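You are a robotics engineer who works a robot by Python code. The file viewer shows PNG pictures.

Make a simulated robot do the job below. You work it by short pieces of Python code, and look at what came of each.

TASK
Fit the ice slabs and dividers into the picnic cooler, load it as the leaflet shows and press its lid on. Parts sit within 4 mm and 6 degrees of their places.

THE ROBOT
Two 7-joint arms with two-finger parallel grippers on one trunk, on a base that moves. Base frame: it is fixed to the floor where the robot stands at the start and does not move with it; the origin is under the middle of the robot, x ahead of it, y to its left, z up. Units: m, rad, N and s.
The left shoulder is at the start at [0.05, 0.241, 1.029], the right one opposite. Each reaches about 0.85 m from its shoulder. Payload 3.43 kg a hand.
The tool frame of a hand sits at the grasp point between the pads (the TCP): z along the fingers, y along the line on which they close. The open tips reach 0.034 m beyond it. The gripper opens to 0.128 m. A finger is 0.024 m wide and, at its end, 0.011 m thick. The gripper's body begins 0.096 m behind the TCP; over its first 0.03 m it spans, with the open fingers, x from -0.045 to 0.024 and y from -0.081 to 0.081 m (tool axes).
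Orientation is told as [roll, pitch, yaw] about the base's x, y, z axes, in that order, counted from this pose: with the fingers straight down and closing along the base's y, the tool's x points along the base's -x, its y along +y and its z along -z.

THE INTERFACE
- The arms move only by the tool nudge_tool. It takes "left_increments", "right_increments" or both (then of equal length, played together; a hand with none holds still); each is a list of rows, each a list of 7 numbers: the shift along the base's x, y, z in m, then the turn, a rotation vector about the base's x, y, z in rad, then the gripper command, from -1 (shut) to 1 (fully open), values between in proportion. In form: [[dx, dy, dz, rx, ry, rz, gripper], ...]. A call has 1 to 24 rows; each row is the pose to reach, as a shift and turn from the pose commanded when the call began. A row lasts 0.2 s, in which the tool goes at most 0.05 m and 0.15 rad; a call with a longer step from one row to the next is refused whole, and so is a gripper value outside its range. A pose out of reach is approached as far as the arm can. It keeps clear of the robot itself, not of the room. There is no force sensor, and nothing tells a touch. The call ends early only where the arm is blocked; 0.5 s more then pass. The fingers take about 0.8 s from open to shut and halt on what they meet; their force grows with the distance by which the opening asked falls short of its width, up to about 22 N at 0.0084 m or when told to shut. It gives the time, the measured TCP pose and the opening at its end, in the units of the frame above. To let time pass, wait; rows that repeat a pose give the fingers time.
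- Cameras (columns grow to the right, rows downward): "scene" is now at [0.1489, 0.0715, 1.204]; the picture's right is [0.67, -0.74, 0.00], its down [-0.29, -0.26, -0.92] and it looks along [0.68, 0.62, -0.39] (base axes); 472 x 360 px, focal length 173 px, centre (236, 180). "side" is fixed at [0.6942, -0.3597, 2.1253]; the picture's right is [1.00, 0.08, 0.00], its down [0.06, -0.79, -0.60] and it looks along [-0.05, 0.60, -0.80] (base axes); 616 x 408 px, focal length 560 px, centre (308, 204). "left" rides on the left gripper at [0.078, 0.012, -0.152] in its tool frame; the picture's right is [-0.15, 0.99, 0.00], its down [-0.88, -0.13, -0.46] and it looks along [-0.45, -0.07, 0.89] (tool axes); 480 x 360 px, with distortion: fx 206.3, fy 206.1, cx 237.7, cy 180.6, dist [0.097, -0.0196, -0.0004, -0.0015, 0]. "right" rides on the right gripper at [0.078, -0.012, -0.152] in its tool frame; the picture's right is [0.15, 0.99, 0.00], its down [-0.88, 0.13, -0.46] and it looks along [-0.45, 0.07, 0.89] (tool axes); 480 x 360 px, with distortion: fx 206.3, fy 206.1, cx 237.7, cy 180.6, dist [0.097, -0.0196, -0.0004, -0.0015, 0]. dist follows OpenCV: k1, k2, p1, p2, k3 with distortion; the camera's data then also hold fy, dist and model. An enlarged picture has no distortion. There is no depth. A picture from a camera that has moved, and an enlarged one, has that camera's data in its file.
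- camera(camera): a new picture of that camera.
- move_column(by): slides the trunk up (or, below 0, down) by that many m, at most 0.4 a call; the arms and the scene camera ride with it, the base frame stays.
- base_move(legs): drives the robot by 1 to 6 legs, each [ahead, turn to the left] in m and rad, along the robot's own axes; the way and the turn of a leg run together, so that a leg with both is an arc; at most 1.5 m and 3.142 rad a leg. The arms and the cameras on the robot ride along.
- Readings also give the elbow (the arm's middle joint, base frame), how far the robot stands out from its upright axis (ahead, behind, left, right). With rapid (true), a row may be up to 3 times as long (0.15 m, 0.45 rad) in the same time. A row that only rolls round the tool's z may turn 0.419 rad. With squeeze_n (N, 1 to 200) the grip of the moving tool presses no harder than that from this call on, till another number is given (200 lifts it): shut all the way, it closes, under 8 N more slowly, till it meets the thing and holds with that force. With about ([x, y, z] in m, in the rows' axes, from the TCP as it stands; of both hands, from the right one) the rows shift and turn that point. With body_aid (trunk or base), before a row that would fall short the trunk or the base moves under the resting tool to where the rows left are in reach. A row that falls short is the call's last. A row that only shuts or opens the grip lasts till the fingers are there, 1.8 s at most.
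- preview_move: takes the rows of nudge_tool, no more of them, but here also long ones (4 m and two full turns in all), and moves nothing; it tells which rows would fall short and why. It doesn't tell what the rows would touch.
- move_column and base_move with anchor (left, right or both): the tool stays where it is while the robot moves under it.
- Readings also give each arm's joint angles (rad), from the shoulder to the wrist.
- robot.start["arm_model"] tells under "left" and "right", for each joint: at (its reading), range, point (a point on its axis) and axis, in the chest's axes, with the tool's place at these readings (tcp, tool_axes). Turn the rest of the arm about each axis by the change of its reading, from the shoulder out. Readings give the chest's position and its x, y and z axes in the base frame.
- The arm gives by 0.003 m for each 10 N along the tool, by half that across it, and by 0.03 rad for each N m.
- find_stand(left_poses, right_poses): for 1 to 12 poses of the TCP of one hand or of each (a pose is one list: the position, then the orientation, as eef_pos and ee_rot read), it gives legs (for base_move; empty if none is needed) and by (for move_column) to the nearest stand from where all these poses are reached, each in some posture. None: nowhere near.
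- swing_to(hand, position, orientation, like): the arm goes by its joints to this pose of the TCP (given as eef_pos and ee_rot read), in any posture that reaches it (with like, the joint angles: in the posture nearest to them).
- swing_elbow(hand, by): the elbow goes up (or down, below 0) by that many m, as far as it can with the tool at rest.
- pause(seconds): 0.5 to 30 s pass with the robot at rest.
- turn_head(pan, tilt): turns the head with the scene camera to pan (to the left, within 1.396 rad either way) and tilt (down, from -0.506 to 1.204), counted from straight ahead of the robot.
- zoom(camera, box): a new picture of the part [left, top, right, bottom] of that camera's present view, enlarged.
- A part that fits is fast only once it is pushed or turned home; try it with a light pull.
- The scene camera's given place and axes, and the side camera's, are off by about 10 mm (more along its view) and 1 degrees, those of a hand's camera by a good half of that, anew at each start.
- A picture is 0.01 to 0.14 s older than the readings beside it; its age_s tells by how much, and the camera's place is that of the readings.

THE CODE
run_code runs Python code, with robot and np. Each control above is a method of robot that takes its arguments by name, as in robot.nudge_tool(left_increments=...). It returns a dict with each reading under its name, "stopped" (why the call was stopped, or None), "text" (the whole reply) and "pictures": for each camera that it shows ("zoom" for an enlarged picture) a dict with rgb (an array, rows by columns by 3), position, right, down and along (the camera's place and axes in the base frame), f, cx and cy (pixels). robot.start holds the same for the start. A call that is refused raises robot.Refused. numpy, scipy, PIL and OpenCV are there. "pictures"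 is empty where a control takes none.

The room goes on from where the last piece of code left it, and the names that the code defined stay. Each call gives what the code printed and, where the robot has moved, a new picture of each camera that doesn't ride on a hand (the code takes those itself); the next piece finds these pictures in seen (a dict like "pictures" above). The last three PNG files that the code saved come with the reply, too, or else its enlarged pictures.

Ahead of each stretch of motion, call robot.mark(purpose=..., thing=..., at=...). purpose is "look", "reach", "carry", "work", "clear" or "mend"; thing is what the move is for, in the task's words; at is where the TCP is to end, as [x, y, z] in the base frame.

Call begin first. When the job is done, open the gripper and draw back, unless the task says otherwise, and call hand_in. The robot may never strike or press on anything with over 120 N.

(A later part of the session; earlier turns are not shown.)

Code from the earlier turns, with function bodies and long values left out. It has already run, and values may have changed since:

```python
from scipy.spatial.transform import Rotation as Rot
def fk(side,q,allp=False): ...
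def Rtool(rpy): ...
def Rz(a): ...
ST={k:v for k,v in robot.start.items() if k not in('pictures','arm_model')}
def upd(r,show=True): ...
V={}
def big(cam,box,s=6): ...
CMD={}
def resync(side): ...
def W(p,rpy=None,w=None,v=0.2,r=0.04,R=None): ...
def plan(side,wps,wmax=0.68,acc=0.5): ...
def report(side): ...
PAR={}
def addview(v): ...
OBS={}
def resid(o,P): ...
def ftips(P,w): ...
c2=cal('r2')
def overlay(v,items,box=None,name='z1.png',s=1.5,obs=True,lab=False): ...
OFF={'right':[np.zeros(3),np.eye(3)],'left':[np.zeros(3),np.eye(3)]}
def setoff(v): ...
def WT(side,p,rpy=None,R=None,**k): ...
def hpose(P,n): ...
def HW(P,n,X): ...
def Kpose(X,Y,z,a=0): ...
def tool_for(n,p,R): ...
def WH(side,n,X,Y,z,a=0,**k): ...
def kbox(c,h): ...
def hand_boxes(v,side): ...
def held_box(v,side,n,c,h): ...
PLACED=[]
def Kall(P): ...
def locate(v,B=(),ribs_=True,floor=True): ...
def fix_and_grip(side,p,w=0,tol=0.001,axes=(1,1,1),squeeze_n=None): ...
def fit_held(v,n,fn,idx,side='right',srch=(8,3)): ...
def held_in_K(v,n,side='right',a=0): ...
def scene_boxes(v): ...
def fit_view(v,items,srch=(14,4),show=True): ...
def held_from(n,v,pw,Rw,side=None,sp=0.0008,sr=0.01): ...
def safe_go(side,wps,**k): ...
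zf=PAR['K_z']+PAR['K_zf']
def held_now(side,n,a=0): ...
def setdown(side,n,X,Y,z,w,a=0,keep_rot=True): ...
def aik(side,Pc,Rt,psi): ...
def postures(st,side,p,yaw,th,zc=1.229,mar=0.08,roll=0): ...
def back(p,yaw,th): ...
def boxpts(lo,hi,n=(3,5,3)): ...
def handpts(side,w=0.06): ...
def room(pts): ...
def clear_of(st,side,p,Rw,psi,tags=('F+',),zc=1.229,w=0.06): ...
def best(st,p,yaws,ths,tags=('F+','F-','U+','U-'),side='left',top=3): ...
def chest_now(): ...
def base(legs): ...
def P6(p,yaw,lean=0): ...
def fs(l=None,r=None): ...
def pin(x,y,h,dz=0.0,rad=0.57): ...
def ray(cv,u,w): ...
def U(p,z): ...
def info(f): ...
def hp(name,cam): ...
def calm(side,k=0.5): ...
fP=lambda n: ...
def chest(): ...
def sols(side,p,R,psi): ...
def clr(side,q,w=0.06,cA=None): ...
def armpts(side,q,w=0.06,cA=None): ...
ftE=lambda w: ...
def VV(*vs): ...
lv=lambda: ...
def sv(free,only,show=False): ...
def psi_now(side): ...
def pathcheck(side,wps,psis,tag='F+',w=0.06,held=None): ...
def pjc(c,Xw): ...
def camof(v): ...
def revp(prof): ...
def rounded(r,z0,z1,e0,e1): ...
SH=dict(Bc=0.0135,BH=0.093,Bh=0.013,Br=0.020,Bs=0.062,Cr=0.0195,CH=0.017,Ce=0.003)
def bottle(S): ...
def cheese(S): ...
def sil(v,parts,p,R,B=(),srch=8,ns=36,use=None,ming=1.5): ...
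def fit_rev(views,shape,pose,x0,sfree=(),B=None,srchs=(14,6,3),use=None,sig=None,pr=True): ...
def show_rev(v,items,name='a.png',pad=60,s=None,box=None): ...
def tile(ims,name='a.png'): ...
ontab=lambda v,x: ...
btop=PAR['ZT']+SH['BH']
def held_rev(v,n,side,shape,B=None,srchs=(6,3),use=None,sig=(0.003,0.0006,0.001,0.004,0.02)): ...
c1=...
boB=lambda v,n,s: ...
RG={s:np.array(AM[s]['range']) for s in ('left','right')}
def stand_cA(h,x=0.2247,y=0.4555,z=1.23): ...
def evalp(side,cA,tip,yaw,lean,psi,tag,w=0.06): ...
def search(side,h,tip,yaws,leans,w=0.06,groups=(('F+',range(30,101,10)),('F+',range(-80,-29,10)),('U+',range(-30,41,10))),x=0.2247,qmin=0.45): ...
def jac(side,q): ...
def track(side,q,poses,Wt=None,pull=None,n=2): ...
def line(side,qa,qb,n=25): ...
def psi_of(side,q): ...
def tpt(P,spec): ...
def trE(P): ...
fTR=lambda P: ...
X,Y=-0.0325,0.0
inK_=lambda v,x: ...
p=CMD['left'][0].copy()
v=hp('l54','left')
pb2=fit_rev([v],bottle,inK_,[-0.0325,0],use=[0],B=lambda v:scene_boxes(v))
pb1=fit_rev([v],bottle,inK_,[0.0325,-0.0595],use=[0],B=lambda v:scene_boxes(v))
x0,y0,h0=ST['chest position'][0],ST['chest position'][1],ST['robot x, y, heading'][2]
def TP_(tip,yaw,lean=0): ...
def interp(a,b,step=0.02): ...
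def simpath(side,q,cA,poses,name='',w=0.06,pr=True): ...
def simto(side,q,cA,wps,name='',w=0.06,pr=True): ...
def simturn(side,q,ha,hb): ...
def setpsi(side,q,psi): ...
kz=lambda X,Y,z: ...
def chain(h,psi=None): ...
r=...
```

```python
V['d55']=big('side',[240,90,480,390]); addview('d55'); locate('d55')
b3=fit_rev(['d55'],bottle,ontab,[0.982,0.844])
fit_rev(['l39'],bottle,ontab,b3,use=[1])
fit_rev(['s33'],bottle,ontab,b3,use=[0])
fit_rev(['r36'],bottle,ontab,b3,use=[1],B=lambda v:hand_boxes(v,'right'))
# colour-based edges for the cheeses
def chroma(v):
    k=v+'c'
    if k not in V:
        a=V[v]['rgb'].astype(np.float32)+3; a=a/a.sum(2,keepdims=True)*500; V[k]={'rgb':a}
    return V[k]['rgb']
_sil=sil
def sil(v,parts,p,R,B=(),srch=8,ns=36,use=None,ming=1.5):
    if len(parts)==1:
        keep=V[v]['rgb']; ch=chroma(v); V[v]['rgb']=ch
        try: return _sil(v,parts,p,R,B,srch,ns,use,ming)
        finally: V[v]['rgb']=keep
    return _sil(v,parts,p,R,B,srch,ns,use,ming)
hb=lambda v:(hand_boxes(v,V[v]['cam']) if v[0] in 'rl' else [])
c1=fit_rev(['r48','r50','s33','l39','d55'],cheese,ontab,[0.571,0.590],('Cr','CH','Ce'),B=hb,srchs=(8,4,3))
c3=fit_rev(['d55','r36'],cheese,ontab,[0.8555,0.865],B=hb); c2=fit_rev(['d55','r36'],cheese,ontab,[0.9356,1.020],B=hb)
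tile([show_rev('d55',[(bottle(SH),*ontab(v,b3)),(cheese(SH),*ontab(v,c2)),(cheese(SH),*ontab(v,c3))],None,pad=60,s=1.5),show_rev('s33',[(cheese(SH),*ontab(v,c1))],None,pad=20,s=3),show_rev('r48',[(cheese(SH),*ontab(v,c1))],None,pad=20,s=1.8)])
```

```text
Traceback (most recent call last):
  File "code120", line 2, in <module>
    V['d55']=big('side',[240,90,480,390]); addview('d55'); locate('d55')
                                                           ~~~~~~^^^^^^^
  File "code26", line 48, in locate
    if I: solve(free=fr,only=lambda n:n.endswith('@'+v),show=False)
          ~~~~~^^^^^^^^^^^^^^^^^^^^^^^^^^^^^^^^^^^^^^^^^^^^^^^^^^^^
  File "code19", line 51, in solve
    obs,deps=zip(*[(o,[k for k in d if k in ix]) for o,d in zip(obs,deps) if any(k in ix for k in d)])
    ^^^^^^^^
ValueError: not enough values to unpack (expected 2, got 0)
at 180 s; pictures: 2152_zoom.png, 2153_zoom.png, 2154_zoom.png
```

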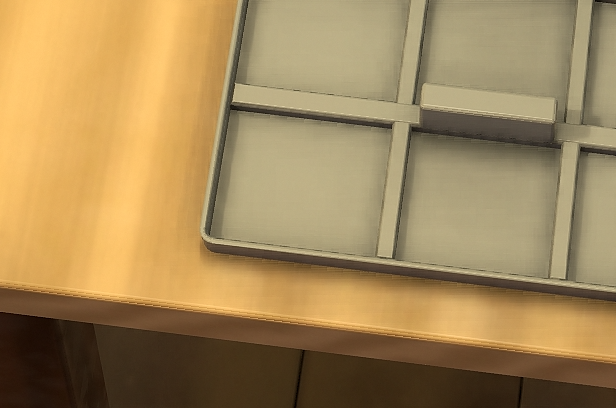

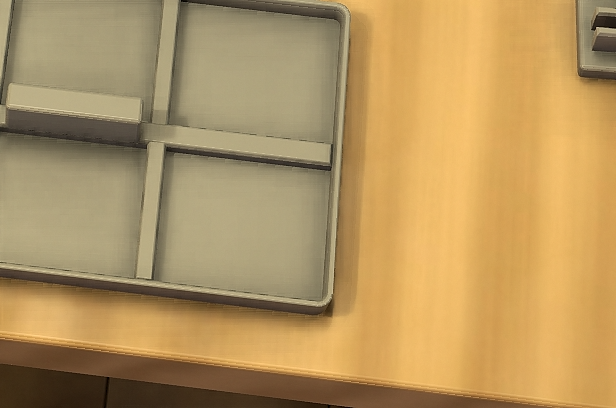

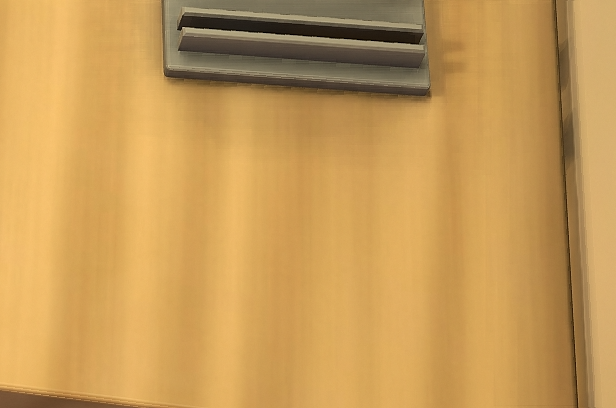

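```python
print(np.round(resid(OBS['K@d55'],PAR),1)); OBS.pop('K@d55')
b3=fit_rev(['d55'],bottle,ontab,[0.982,0.844])
fit_rev(['l39'],bottle,ontab,b3,use=[1])
fit_rev(['s33'],bottle,ontab,b3,use=[0])
def chroma(v):
    k=v+'c'
    if k not in CHR:
        a=V[v]['rgb'].astype(np.float32)+3; CHR.clear() if len(CHR)>6 else None; CHR[k]=a/a.sum(2,keepdims=True)*500
    return CHR[k]
CHR={}
_sil=sil
def sil(v,parts,p,R,B=(),srch=8,ns=36,use=None,ming=1.5):
    if len(parts)==1:
        keep=V[v]['rgb']; ch=chroma(v); V[v]['rgb']=ch
        try: return _sil(v,parts,p,R,B,srch,ns,use,ming)
        finally: V[v]['rgb']=keep
    return _sil(v,parts,p,R,B,srch,ns,use,ming)
hb=lambda v:(hand_boxes(v,V[v]['cam']) if v[0] in 'rl' else [])
c1=fit_rev(['r48','r50','s33','l39','d55'],cheese,ontab,[0.571,0.590],('Cr','CH','Ce'),B=hb,srchs=(8,4,3))
c3=fit_rev(['d55','r36'],cheese,ontab,[0.8555,0.865],B=hb); c2=fit_rev(['d55','r36'],cheese,ontab,[0.9356,1.020],B=hb)
tile([show_rev('d55',[(bottle(SH),*ontab(v,b3)),(cheese(SH),*ontab(v,c2)),(cheese(SH),*ontab(v,c3))],None,pad=60,s=1.5),show_rev('s33',[(cheese(SH),*ontab(v,c1))],None,pad=20,s=3),show_rev('r48',[(cheese(SH),*ontab(v,c1))],None,pad=20,s=1.8)])
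```

```text
[-2.8 -2.5 -1.2 -1.3 -0.3 -0.2 -0.9 -0.9 -1.   2.4]
fit [982.9 844.5] n [66] median px 0.08
fit [982.4 845.2] n [30] median px 0.48
fit [983.5 844.2] n [36] median px 0.38
fit [571.9 590.5  21.   16.9   1.1] n [34, 36, 36, 36, 36] median px 0.5
fit [857.  868.3] n [30, 36] median px 0.5
fit [ 936.7 1021.4] n [36, 33] median px 0.53
at 180 s; pictures: a.png
```

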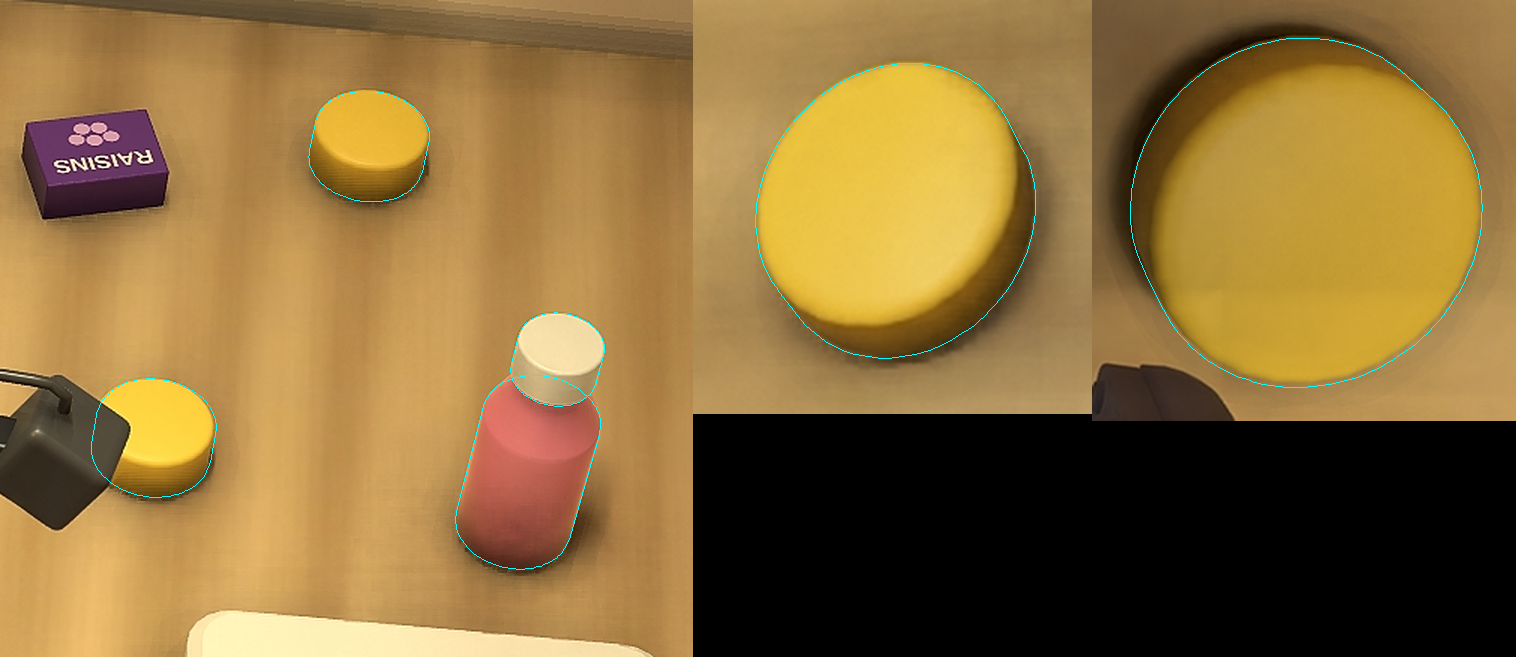

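```python
def WL(tip,yaw,lean=0,**k):
    p,R=TP_(tip,yaw,lean); return WT('left',p,R=R,**k)
def simw(wps,name='',w=0.06,q=None):
    return simpath('left',np.array(ST['left_joint angles']) if q is None else q,chest(),[(r[0],r[1]) for r in plan('left',wps)],name,w)
def hits(wps,held=None,pts=None):
    """lowest height over the cooler's footprint of hand or load along the path"""
    lo=9
    for r in plan('left',wps):
        P_=np.vstack([np.array(ftips(PAR,0.09)),handpts('left',0.06)]+([HW(PAR,held,pts)] if held else []))@r[1].T+r[0]
        K_=(P_-Kpose(0,0,0)[0])@Kpose(0,0,0)[1]; ins=(np.abs(K_[:,0])<0.088)&(np.abs(K_[:,1])<0.133)
        if ins.any(): lo=min(lo,K_[ins,2].min())
    return round(float(lo),3)
OFF['left']=[np.array([0.0,0,0.0005]),np.eye(3)]
wp=[WL([0.93,0.74,1.0],198,14,w=0.05,v=0.24,r=0.08),WL([b3[0],b3[1],btop+0.016],205,17,w=0.05,v=0.14)]
simw(wp,'B3'); print(hits(wp))
robot.mark(purpose='reach',thing='bottle',at=[float(t) for t in TP_([b3[0],b3[1],btop-0.013],205,17)[0]])
safe_go('left',wp)
v=hp('l56','left')
bb=fit_rev([v],bottle,ontab,b3,B=hb); setoff(v)
show_rev(v,[(bottle(SH),*ontab(v,bb)),(cheese(SH),*ontab(v,c2)),(cheese(SH),*ontab(v,c3))],box=[0,0,2703,1600],s=0.5)
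```

```text
B3         arm leaf 0.097 wall 0.113 hand leaf 0.063 wall 0.036 margin 0.31 (q6) q [1.56, 1.48, -1.79, 1.08, -1.65, 1.13, 0.69] elb [0.619, 0.849, 1.226]
1.014
left t 184.5 cmd [0.9739 0.8403 0.9419] [ 0.     0.297 -2.705] | err mm [ 0.  -1.4  0.3] fk [ 0.1 -0.8 -0.7] mrad [-3.3  0.3  3.4] | w 0.05 
   q [1.41, 1.48, -1.621, 1.077, -1.672, 1.143, 0.695] elbow [0.6146, 0.8482, 1.2252] chest [0.2251, 0.4555, 1.2311]
fit [984.1 843.9] n [63] median px 0.49
true-cmd mm [ 0.  -1.4  0.3] mrad [-3.3  0.3  3.4]
at 184 s; pictures: scene, side, a.png
```

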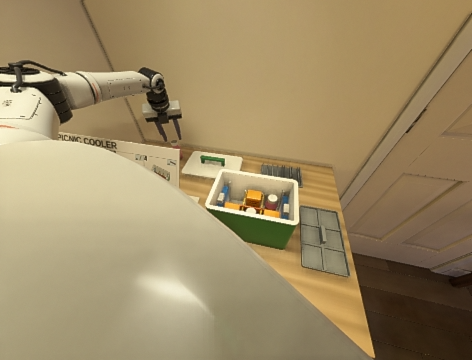

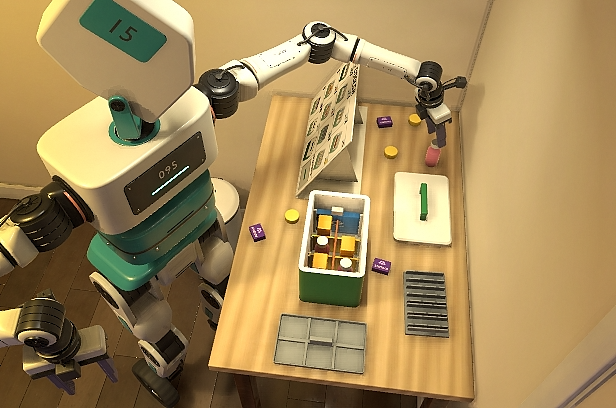

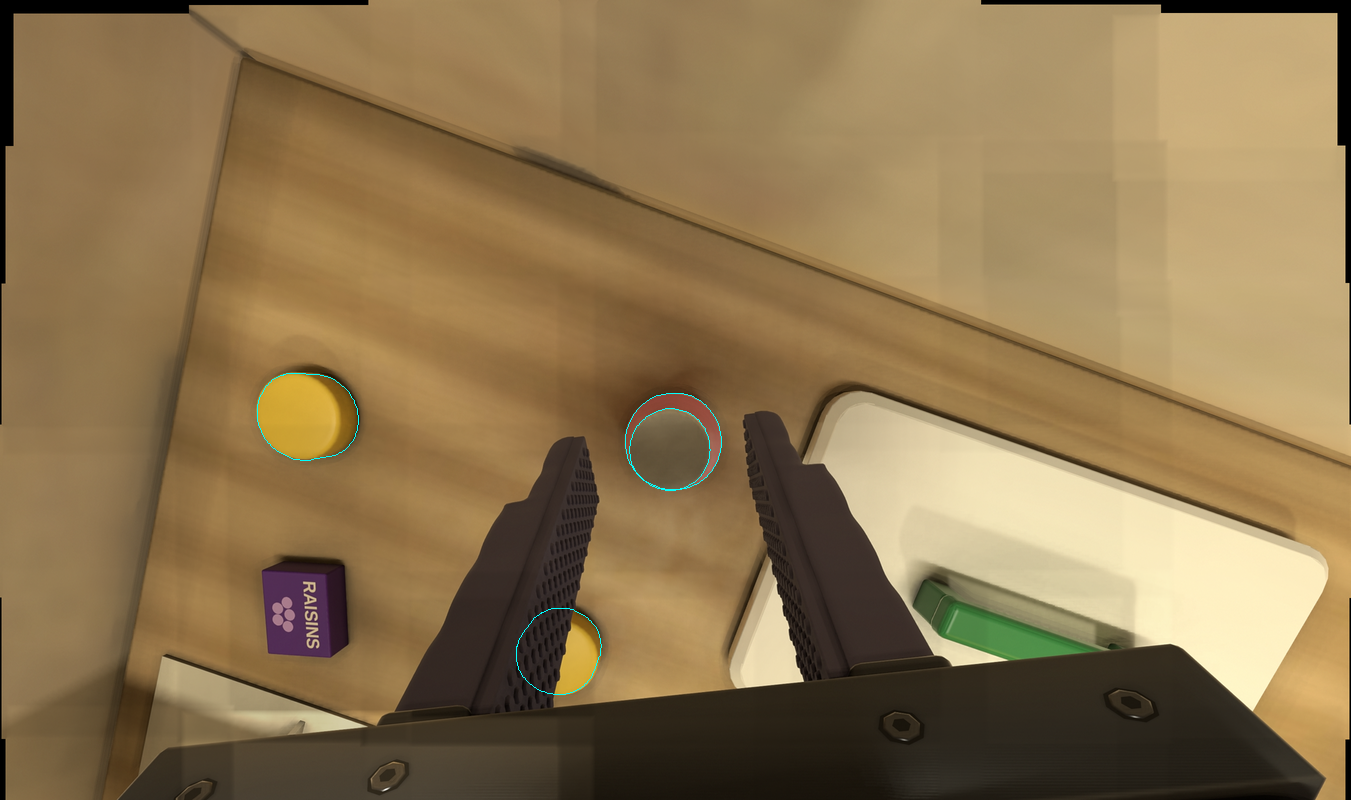

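```python
calm('left')
tipg=[bb[0],bb[1],btop-0.0125]; pg,Rg=TP_(tipg,205,17)
safe_go('left',[WL(tipg,205,17,w=0.05,v=0.08)])
fix_and_grip('left',pg,0,tol=0.002,squeeze_n=15)
v=hp('l57','left')
bb=fit_rev([v],bottle,ontab,bb,B=hb)
held_from('hB3',v,np.array([bb[0],bb[1],PAR['ZT']]),Rz(np.radians(205))); print(hpose(PAR,'hB3'))
show_rev(v,[(bottle(SH),*ontab(v,bb))],pad=150)
X,Y=0.0325,0.0595
calm('left',0)
wp=[WL([bb[0]-0.003,bb[1]-0.003,0.99],205,17,v=0.18,r=0.04),WL([0.86,0.66,1.065],190,17,v=0.24,r=0.1),WH('left','hB3',X,Y,0.970,a=np.pi,v=0.2)]
simw(wp,'BL'); print(hits(wp,'hB3',revp([(0.02,0)])[::10]))
print([np.round(HW(PAR,'hB3',[0,0,0])@r[1].T+r[0],3).tolist() for r in plan('left',wp)])
```

```text
left t 185.5 cmd [0.9751 0.8405 0.9135] [-0.003  0.298 -2.71 ] | err mm [-0.4  1.4  0.6] fk [ 0.1  1.3 -1.6] mrad [-6.6  0.7  6.8] | w 0.05 
   q [1.342, 1.449, -1.648, 1.03, -1.625, 1.059, 0.684] elbow [0.6243, 0.8435, 1.2174] chest [0.2251, 0.4555, 1.2311]
left over mm [ 0.2 -2.2  0.7]
left t 187.2 cmd [0.9752 0.8383 0.9142] [-0.003  0.298 -2.71 ] | err mm [ 0.3  1.2 -1.1] fk [ 0.1  1.3 -0.7] mrad [-6.7 -1.6  4.5] | w 0.028 
   q [1.346, 1.449, -1.646, 1.038, -1.634, 1.065, 0.696] elbow [0.6243, 0.8435, 1.2174] chest [0.2251, 0.4555, 1.2311]
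fit [984.7 843.6] n [41] median px 0.43
(array([-0.0235,  0.    ,  0.1112]), array([[-0.9562, -0.0022,  0.2927],
       [-0.0011,  1.    ,  0.0038],
       [-0.2927,  0.0033, -0.9562]]))
BL         arm leaf 0.085 wall 0.112 hand leaf 0.067 wall 0.035 margin 0.21 (q4) q [1.68, 1.3, -1.39, 2.3, -1.66, 1.76, 1.53] elb [0.655, 0.808, 1.246]
0.969
[[0.984, 0.843, 0.81], [0.984, 0.843, 0.837], [0.983, 0.843, 0.872], [0.976, 0.834, 0.904], [0.955, 0.803, 0.925], [0.931, 0.767, 0.94], [0.906, 0.73, 0.955], [0.88, 0.694, 0.967], [0.855, 0.659, 0.974], [0.832, 0.628, 0.977], [0.808, 0.598, 0.977], [0.783, 0.568, 0.974], [0.759, 0.539, 0.971], [0.741, 0.517, 0.969], [0.735, 0.51, 0.969]]
at 187 s; pictures: scene, side, a.png
```

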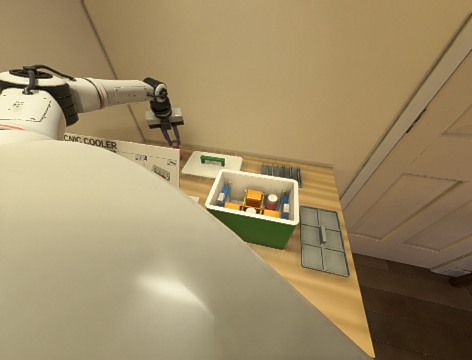

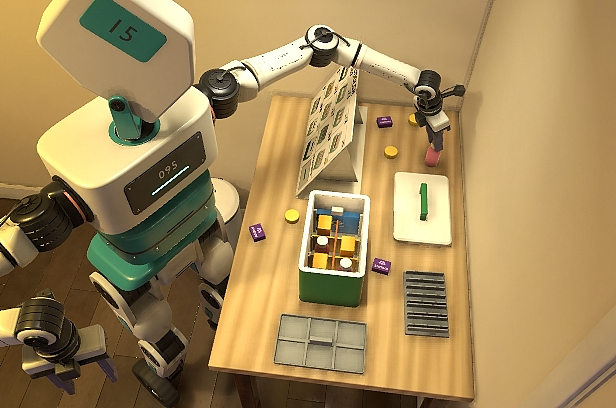

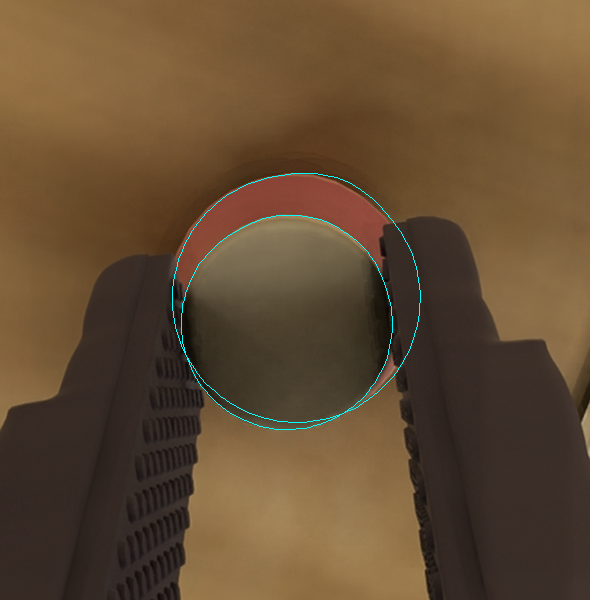

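```python
pt=tool_for('hB3',*Kpose(X,Y,zf,np.pi))[0]
robot.mark(purpose='carry',thing='bottle',at=[float(t) for t in pt])
safe_go('left',wp)
v=hp('l58','left')
locate(v,[boB(v,'hB3','left')]); setoff(v)
pR=held_rev(v,'hB3','left',bottle,sig=(0.003,0.0006,0.0005,0.004,0.02)); held_in_K(v,'hB3','left',np.pi)
V['s58']=big('scene',[180,110,330,260]); addview('s58'); locate('s58',[boB(v,'hB3','left')]+hand_boxes(v,'left'))
free5=lambda v,x:(Kpose(x[0],x[1],x[2])[0],Rot.from_rotvec([x[3],x[4],0]).as_matrix())
xb=fit_rev([v,'s58'],bottle,free5,[X,Y,0.970,0,0],B=lambda vv:hand_boxes(v,'left'),srchs=(8,4,3))
tile([show_rev(v,[(bottle(SH),*free5(v,xb))],None,pad=400),show_rev('s58',[(bottle(SH),*free5(v,xb))],None,pad=100)])
```

```text
left t 190.6 cmd [0.7252 0.5108 1.0819] [0.001 0.297 3.103] | err mm [-2.3 -0.9 -0.9] fk [-1.8 -0.  -2.2] mrad [-4.2  1.4  1.8] | w 0.028 
   q [1.682, 1.306, -1.396, 2.309, -1.66, 1.752, 1.545] elbow [0.6523, 0.8083, 1.2456] chest [0.2251, 0.4555, 1.2306]
cooler edges [0, 1, 2, 3, 5, 12, 13, 14, 16, 22, 23, 24, 25, 26, 28, 29, 30, 32, 33, 34, 35] rms 0.89
true-cmd mm [-2.6 -0.7 -2. ] mrad [-4.1  2.8  3.3]
fit [-23.3  -2.5 109.6 -28.5  -2.8] n [43] median px 0.33
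hB3 in cooler mm [ 29.6  63.3 968.2] mrad [27.6  5.2 -0.1]
cooler edges [0, 1, 2, 3, 5, 24, 25, 26, 27, 28, 29, 31, 34, 35] rms 1.0
fit [ 29.7  63.4 966.9  28.8   2.7] n [41, 53] median px 0.45
at 191 s; pictures: scene, side, a.png
```

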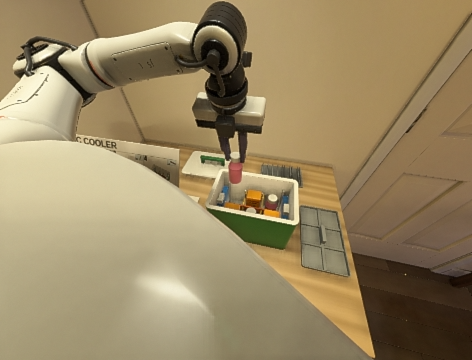

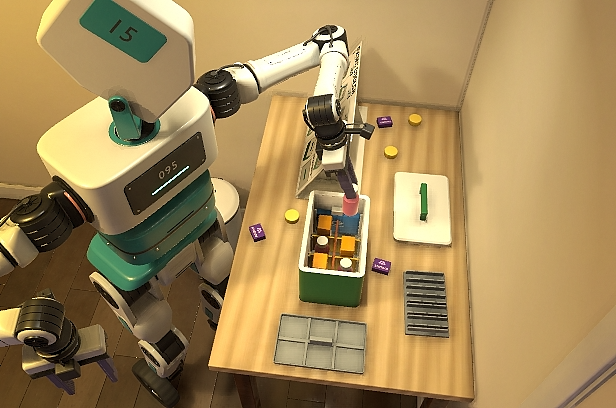

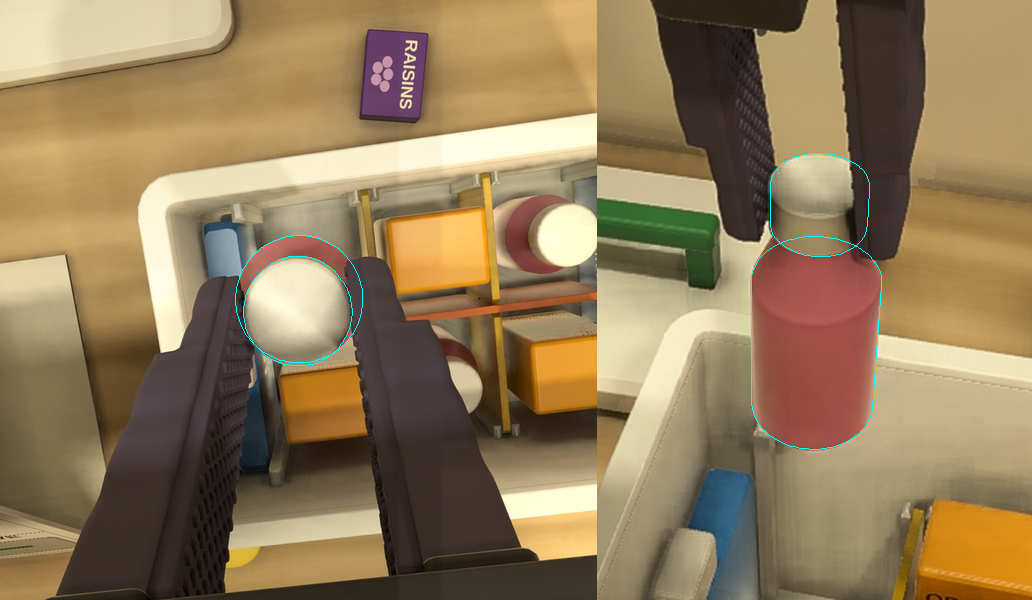

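```python
PAR['hB3_z']=0.1105
calm('left')
wp=[WH('left','hB3',X,Y,0.935,a=np.pi,v=0.10),WH('left','hB3',X,Y,zf+0.003,a=np.pi,v=0.12)]
simw(wp,'down')
safe_go('left',wp)
v=hp('l59','left')
locate(v,[boB(v,'hB3','left')]); setoff(v)
pR=held_rev(v,'hB3','left',bottle,B=lambda v:scene_boxes(v)+[f() for f in PLACED],sig=(0.003,0.003,0.0002,0.004,0.01)); held_in_K(v,'hB3','left',np.pi)
show_rev(v,[(bottle(SH),*pR)],pad=400)
```

```text
down       arm leaf 0.095 wall 0.222 hand leaf 0.068 wall 0.282 margin 0.17 (q4) q [1.36, 1.32, -1.64, 2.31, -2.1, 1.39, 1.63] elb [0.649, 0.814, 1.21]
left t 192.7 cmd [0.7262 0.5098 0.9301] [0.029 0.302 3.111] | err mm [ 2.1  0.4 -0.6] fk [ 2.4  0.3 -1.3] mrad [-1.4  1.3  5.1] | w 0.028 
   q [1.316, 1.326, -1.595, 2.299, -2.107, 1.388, 1.625] elbow [0.6483, 0.8141, 1.2063] chest [0.2251, 0.4555, 1.2306]
cooler edges [1, 3, 5, 23, 24, 25, 26, 28, 29, 30, 32, 33, 34, 35] rms 1.07
true-cmd mm [ 1.8  0.1 -0.9] mrad [-0.8  1.9  4.9]
fit [-23.6  -2.4 110.3 -25.8  -3.4] n [42] median px 0.43
hB3 in cooler mm [ 35.6  60.3 816.9] mrad [ 0.6 -0.2  1.6]
at 193 s; pictures: scene, side, a.png
```

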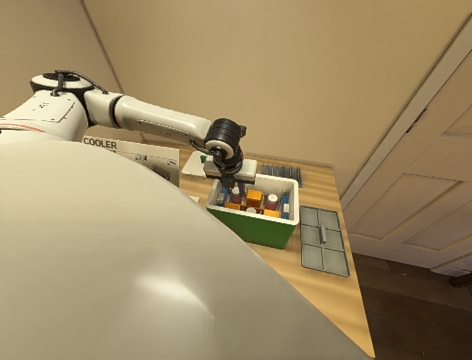

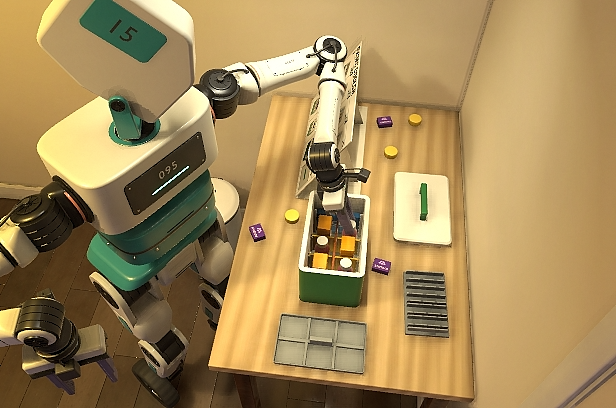

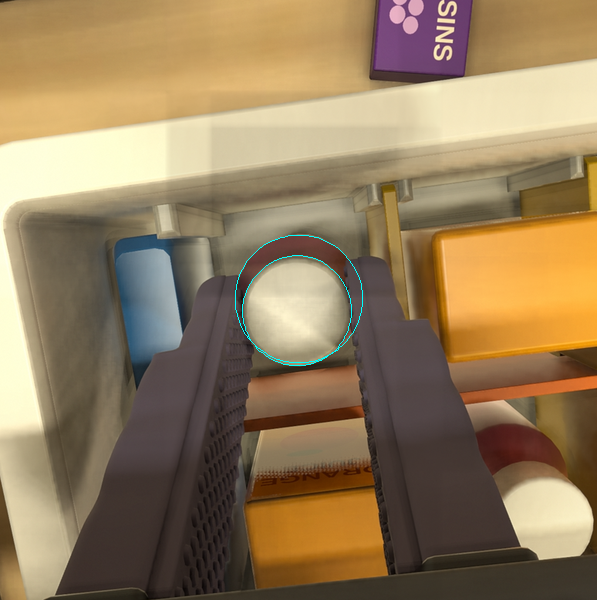

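```python
setdown('left','hB3',X-0.0005,Y,zf-0.0002,0.038,a=np.pi)
held_now('left','hB3',np.pi)
v=hp('l60','left'); locate(v,[boB(v,'hB3','left')])
pb3=fit_rev([v],bottle,inK_,[X,Y],use=[0],B=lambda v:scene_boxes(v))
show_rev(v,[(bottle(SH),*inK_(v,pb3))],pad=300)
```

```text
left t 193.8 cmd [0.7226 0.5091 0.9263] [0.029 0.302 3.111] | err mm [ 1.3 -0.5  1. ] fk [ 0.7 -0.3 -0.4] mrad [-1.4  1.3  5.1] | w 0.0381 
   q [1.307, 1.319, -1.6, 2.311, -2.121, 1.391, 1.646] elbow [0.6492, 0.8164, 1.2054] chest [0.225, 0.4555, 1.2306]
by readings mm [ 31.3  58.9 814.4] mrad [-0.  -0.8  1.8]
cooler edges [1, 3, 5, 23, 24, 25, 26, 28, 30, 33, 34, 35] rms 0.73
fit [32.3 58.8] n [36] median px 0.73
at 194 s; pictures: scene, side, a.png
```

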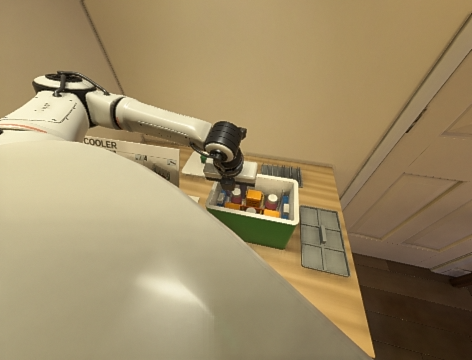

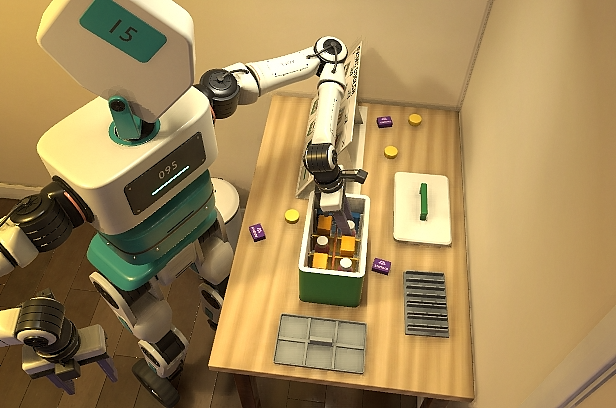

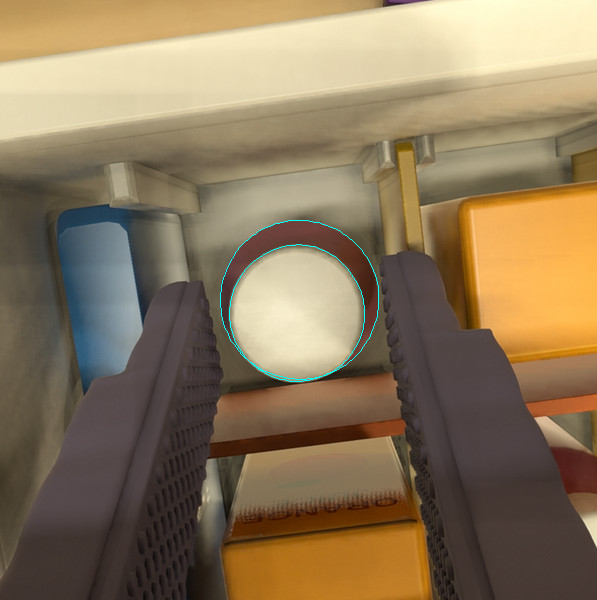

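```python
PLACED.append(lambda: kbox([0.0325,0.0595,zf-PAR['K_z']+0.047],[0.017,0.017,0.047]))
tx,ty,ta=PAR['TR_x'],PAR['TR_y'],PAR['TR_a']; ty_=np.degrees(ta)+270; ttop=PAR['ZT']+PAR['T_hz']; print(ty_,ttop)
p,R=CMD['left']
OFF['left']=[np.array([0.0,0,0.0]),np.eye(3)]
wp=[W(p+[0,0,0.105],R=R,w=0.038,v=0.15,r=0.03),WL([tx,ty+0.03,1.0],ty_,0,w=0.04,v=0.24,r=0.05),WL([tx,ty,ttop+0.012],ty_,0,w=0.04,v=0.16)]
simw(wp,'tray'); print(hits(wp)); print([np.round(r[0]+0.034*r[1][:,2],3).tolist() for r in plan('left',wp)])
robot.mark(purpose='reach',thing='tray',at=[tx,ty,ttop+0.016])
safe_go('left',wp)
v=hp('l61','left')
fit_view(v,[('TR',fTR,[0,1,2,3,4,5,6,7,12,13,14,15]+list(range(16,28)),[])],srch=(10,4)); setoff(v)
overlay(v,[(fTR,)],[500,0,2300,1400],'a.png',0.6)
```

```text
177.83815683688266 0.8289451084006195
tray       arm leaf 0.098 wall 0.222 hand leaf 0.069 wall 0.267 margin 0.16 (q4) q [1.31, 0.28, -1.57, 1.3, -1.79, 1.44, 1.6] elb [0.683, 0.512, 1.154]
0.898
[[0.733, 0.508, 0.903], [0.733, 0.508, 0.929], [0.733, 0.508, 0.957], [0.732, 0.505, 0.985], [0.727, 0.476, 0.999], [0.718, 0.432, 0.999], [0.71, 0.386, 0.999], [0.701, 0.341, 0.999], [0.693, 0.296, 1.0], [0.686, 0.258, 0.99], [0.683, 0.24, 0.966], [0.683, 0.233, 0.936], [0.683, 0.227, 0.906], [0.683, 0.221, 0.876], [0.683, 0.216, 0.85], [0.683, 0.215, 0.841]]
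left t 197.4 cmd [0.6831 0.2147 0.8749] [0.    0.    3.104] | err mm [-0.5 -1.   2.9] fk [-0.7 -0.   1.4] mrad [2.  0.9 4.1] | w 0.0394 
   q [1.328, 0.281, -1.583, 1.295, -1.772, 1.435, 1.606] elbow [0.6817, 0.5107, 1.1576] chest [0.2251, 0.4555, 1.2311]
TR (array([ 0,  2,  3,  4,  5,  6, 12, 13, 14, 15, 16, 17, 18, 19, 20, 21, 23, 24, 25, 26, 27]), array([ 0.4, -1.7, -0.3, -0.1, -2. , -2.5,  1. ,  0.6, -0.9, -1. , -0.8, -1. , -0.6, -1.2,  1.7,  0.7,  0.8,  0.6,  0.3, -0.5, -0.7, -1.3,  0.1, -0.2,  1.7,
        1.1, -1.5, -1.8, -1.9, -1.9,  2. ,  1.9, -1.5, -1.7, -0.5, -0.7,  0.3,  0.1, -0.4, -0.7,  0.4,  0.1]))
true-cmd mm [-0.7 -0.6  2.5] mrad [2.  2.5 5.3]
at 197 s; pictures: scene, side, a.png
```

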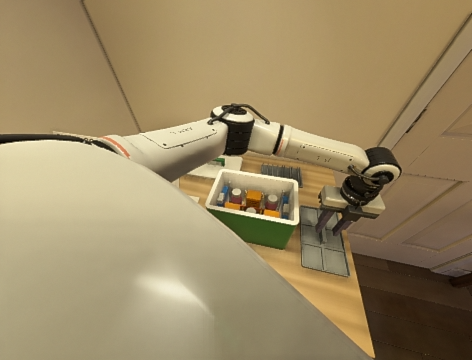

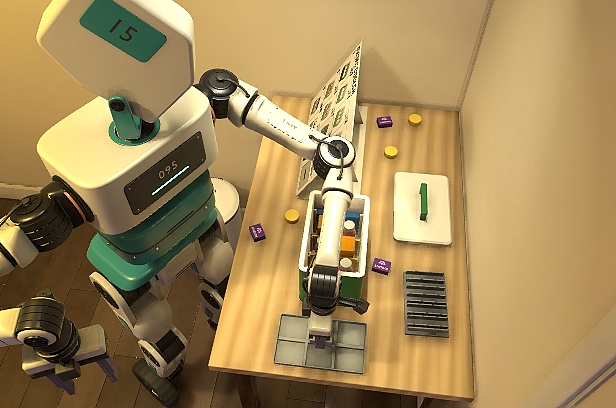

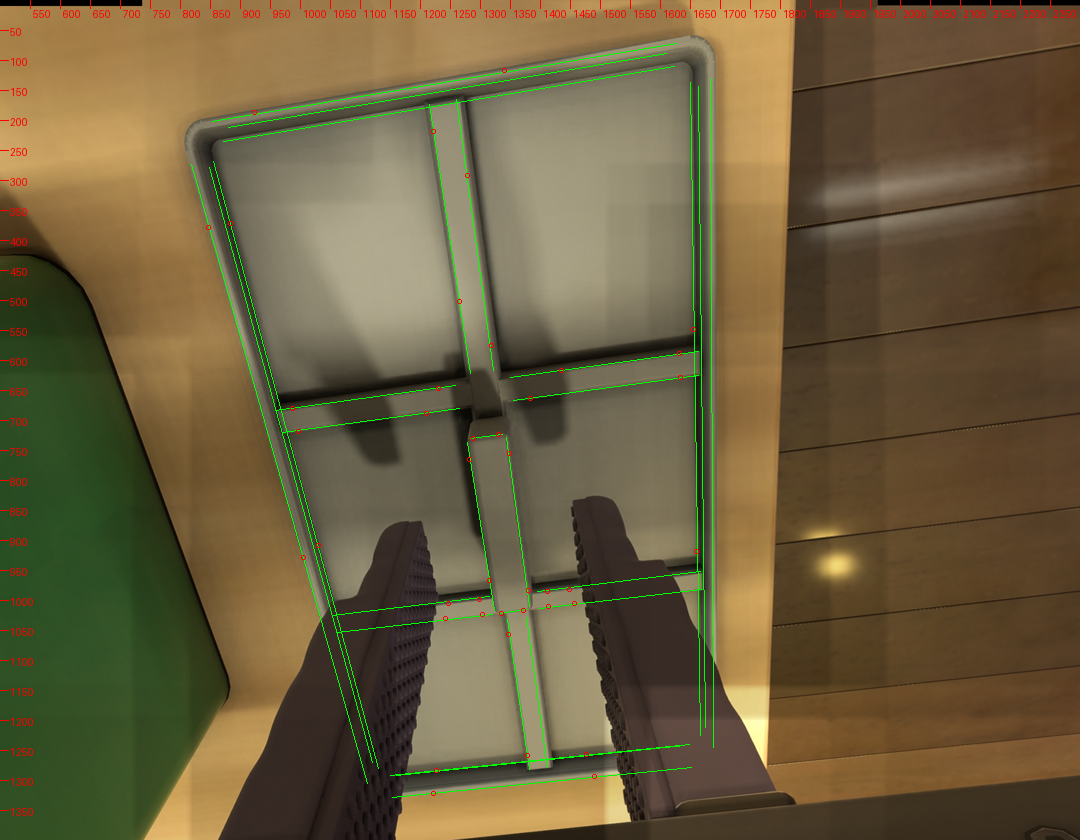

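```python
V['s62']=big('scene',[190,150,320,260]); addview('s62'); locate('s62')
tile([show_rev('s62',[(bottle(SH)[:1],*inK_(0,b)) for b in (pb1,pb2,pb3)],None,box=[50,80,720,520],s=1.3)],'b.png')
overlay('s62',[(fP('pJ3'),),(fP('pJ1'),),(fP('pJ2'),)],[50,80,720,520],'c.png',1.3,obs=False)
calm('left')
tipg=[tx,ty,ttop-0.017]; pg,Rg=TP_(tipg,ty_,0)
safe_go('left',[WL(tipg,ty_,0,w=0.04,v=0.08)])
fix_and_grip('left',pg,0,tol=0.0015,squeeze_n=200)
v=hp('l63','left')
TI=[0,1,2,3,4,5,6,7,12,13,14,15]+list(range(16,28))
fit_view(v,[('TR',fTR,TI,[])],srch=(10,4))
held_from('hTR',v,np.array([tx,ty,PAR['ZT']]),Rz(ta)); print(hpose(PAR,'hTR'))
fhT=lambda P:HW(P,'hTR',trE(P))
overlay(v,[(fhT,True)],[500,0,2300,1400],'a.png',0.5)
```

```text
cooler edges [0, 1, 2, 3, 24, 25, 26, 27, 28, 29, 31, 33, 34, 35] rms 0.87
left t 198.3 cmd [0.6836 0.215  0.8445] [0.002 0.003 3.099] | err mm [-0.8  0.5  1.1] fk [ 0.5  0.3 -0.1] mrad [-3.   3.7  1.5] | w 0.0394 
   q [1.278, 0.271, -1.606, 1.253, -1.806, 1.372, 1.58] elbow [0.6779, 0.5103, 1.1448] chest [0.2251, 0.4555, 1.2311]
left over mm [-0.2 -0.7  0.8]
left t 199.3 cmd [0.6836 0.215  0.8445] [0.002 0.003 3.099] | err mm [-0.7  0.5  1. ] fk [-0.4  0.  -0. ] mrad [-3.   3.7  1.5] | w 0.0117 
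   q [1.278, 0.269, -1.606, 1.253, -1.806, 1.374, 1.58] elbow [0.6779, 0.5103, 1.1448] chest [0.2251, 0.4555, 1.2311]
TR (array([ 0,  1,  3,  4,  7, 14, 15, 16, 17, 20, 21, 23, 24, 25, 26, 27]), array([ 0.1, -0.8,  1.2,  1.5,  0.6,  0.7,  1. ,  1.3, -1.5, -1.4, -1.4, -1.8,  1. ,  0.6, -1. , -0.9,  1.3,  1.2, -0.2, -0.4,  0.3,  0.3, -0.2,  0.1,  0. ,
        0.2, -0.3, -0.3, -0.2, -0.3,  0.1,  0.4]))
(array([0.0002, 0.    , 0.044 ]), array([[ 0.0041,  1.    , -0.0018],
       [ 1.    , -0.0041,  0.0045],
       [ 0.0045, -0.0019, -1.    ]]))
at 199 s; pictures: scene, side, b.png, c.png, a.png
```

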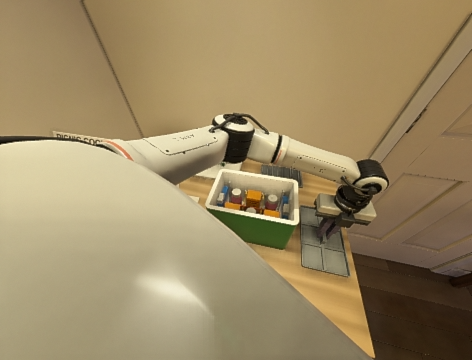

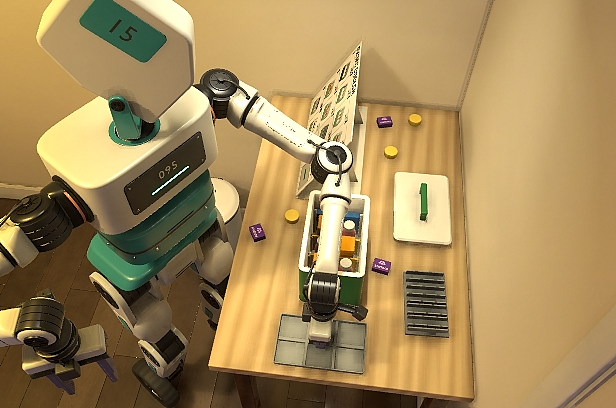

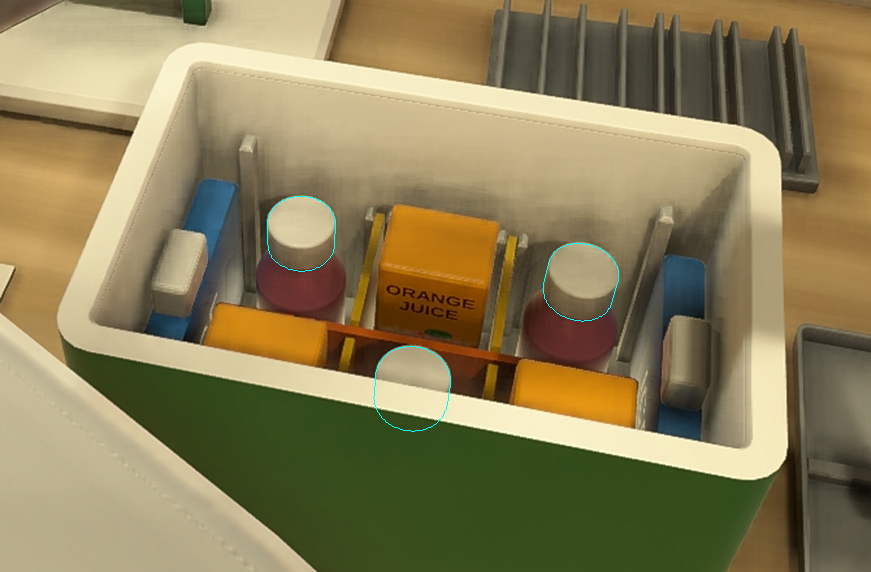

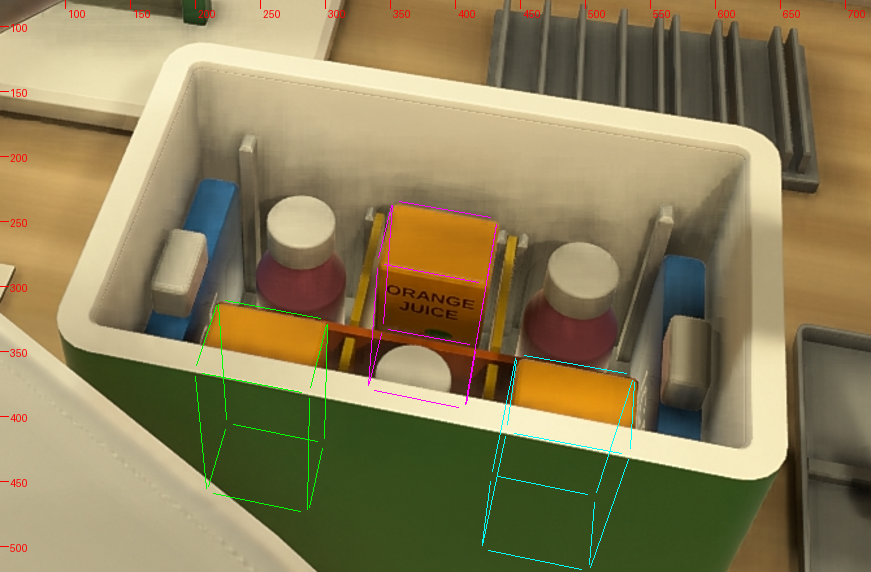

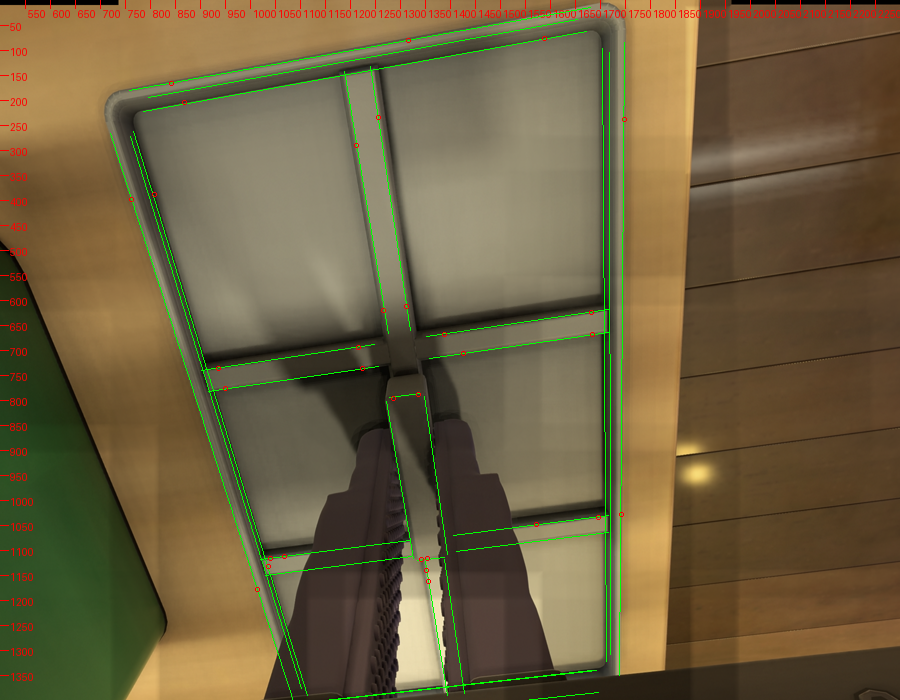

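```python
ZR=PAR['K_z']+PAR['K_ht']; print(ZR)
calm('left',0)
p,R=CMD['left']
wp=[W(p+[0,0,0.185],R=R,v=0.18,r=0.03),WH('left','hTR',0,-0.02,0.985,a=np.pi+0.1,v=0.2,r=0.02),WH('left','hTR',0,0,0.965,a=np.pi,v=0.08)]
tp_=np.array([[x,y,0] for x in np.linspace(-.065,.065,7) for y in np.linspace(-.11,.11,9)])
simw(wp,'tray in'); print(hits(wp,'hTR',tp_))
pt=tool_for('hTR',*Kpose(0,0,ZR,np.pi))[0]
robot.mark(purpose='carry',thing='tray',at=[float(t) for t in pt])
assert hits(wp,'hTR',tp_)>0.962
safe_go('left',wp)
v=hp('l64','left')
fit_held(v,'hTR',fhT,TI,'left')
trB=lambda v:[held_box(v,'left','hTR',[0,0,0.0066],[0.0655,0.1102,0.0068])]
locate(v,trB(v),False,False); setoff(v); held_in_K(v,'hTR','left',np.pi)
overlay(v,[(Kall,),(fhT,True)],[300,0,2300,1500],'a.png',0.65)
```

```text
0.9157281647666647
tray in    arm leaf 0.096 wall 0.290 hand leaf 0.157 wall 0.266 margin 0.31 (q6) q [1.48, 1.09, -1.42, 2.08, -1.57, 1.65, -0.02] elb [0.688, 0.75, 1.219]
0.964
left t 203.8 cmd [0.7005 0.4503 1.0082] [0.002 0.    1.525] | err mm [-0.1 -1.   1.8] fk [0.3 0.2 0.1] mrad [0.2 3.1 2.2] | w 0.0116 
   q [1.471, 1.086, -1.408, 2.073, -1.571, 1.658, -0.019] elbow [0.6871, 0.7493, 1.2172] chest [0.2252, 0.4554, 1.2311]
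hTR edges [0, 1, 4, 5, 7, 12, 13, 14, 15, 16, 17, 20, 21, 23, 24, 25, 26, 27] [ 2.1 -1.9  1.5  0.6  3.   0.4 -2.9  0.1  0.3 -0.4 -1.5 -0.9  0.9  0.7 -0.1  0.1 -0.9 -1.6 -1.6 -1.8  1.7  1.3 -0.6 -0.7  0.1 -0.6 -2.1 -2.2  0.7  0.4 -1.
 -1.4 -1.7 -3.4  1.7  1.8]
hTR_x=0.6±0.0, hTR_y=-0.2±0.1, hTR_z=43.6±0.1, hTR_rx=-17.3±2.0, hTR_ry=-2.6±2.1, hTR_a=-2.9±0.7
cooler edges [0, 1] rms 0.91
true-cmd mm [-0.2 -1.   0.4] mrad [0.1 3.2 4.3]
hTR in cooler mm [ -0.2  -0.9 965. ] mrad [15.4  3.2 -3.9]
at 204 s; pictures: scene, side, a.png
```

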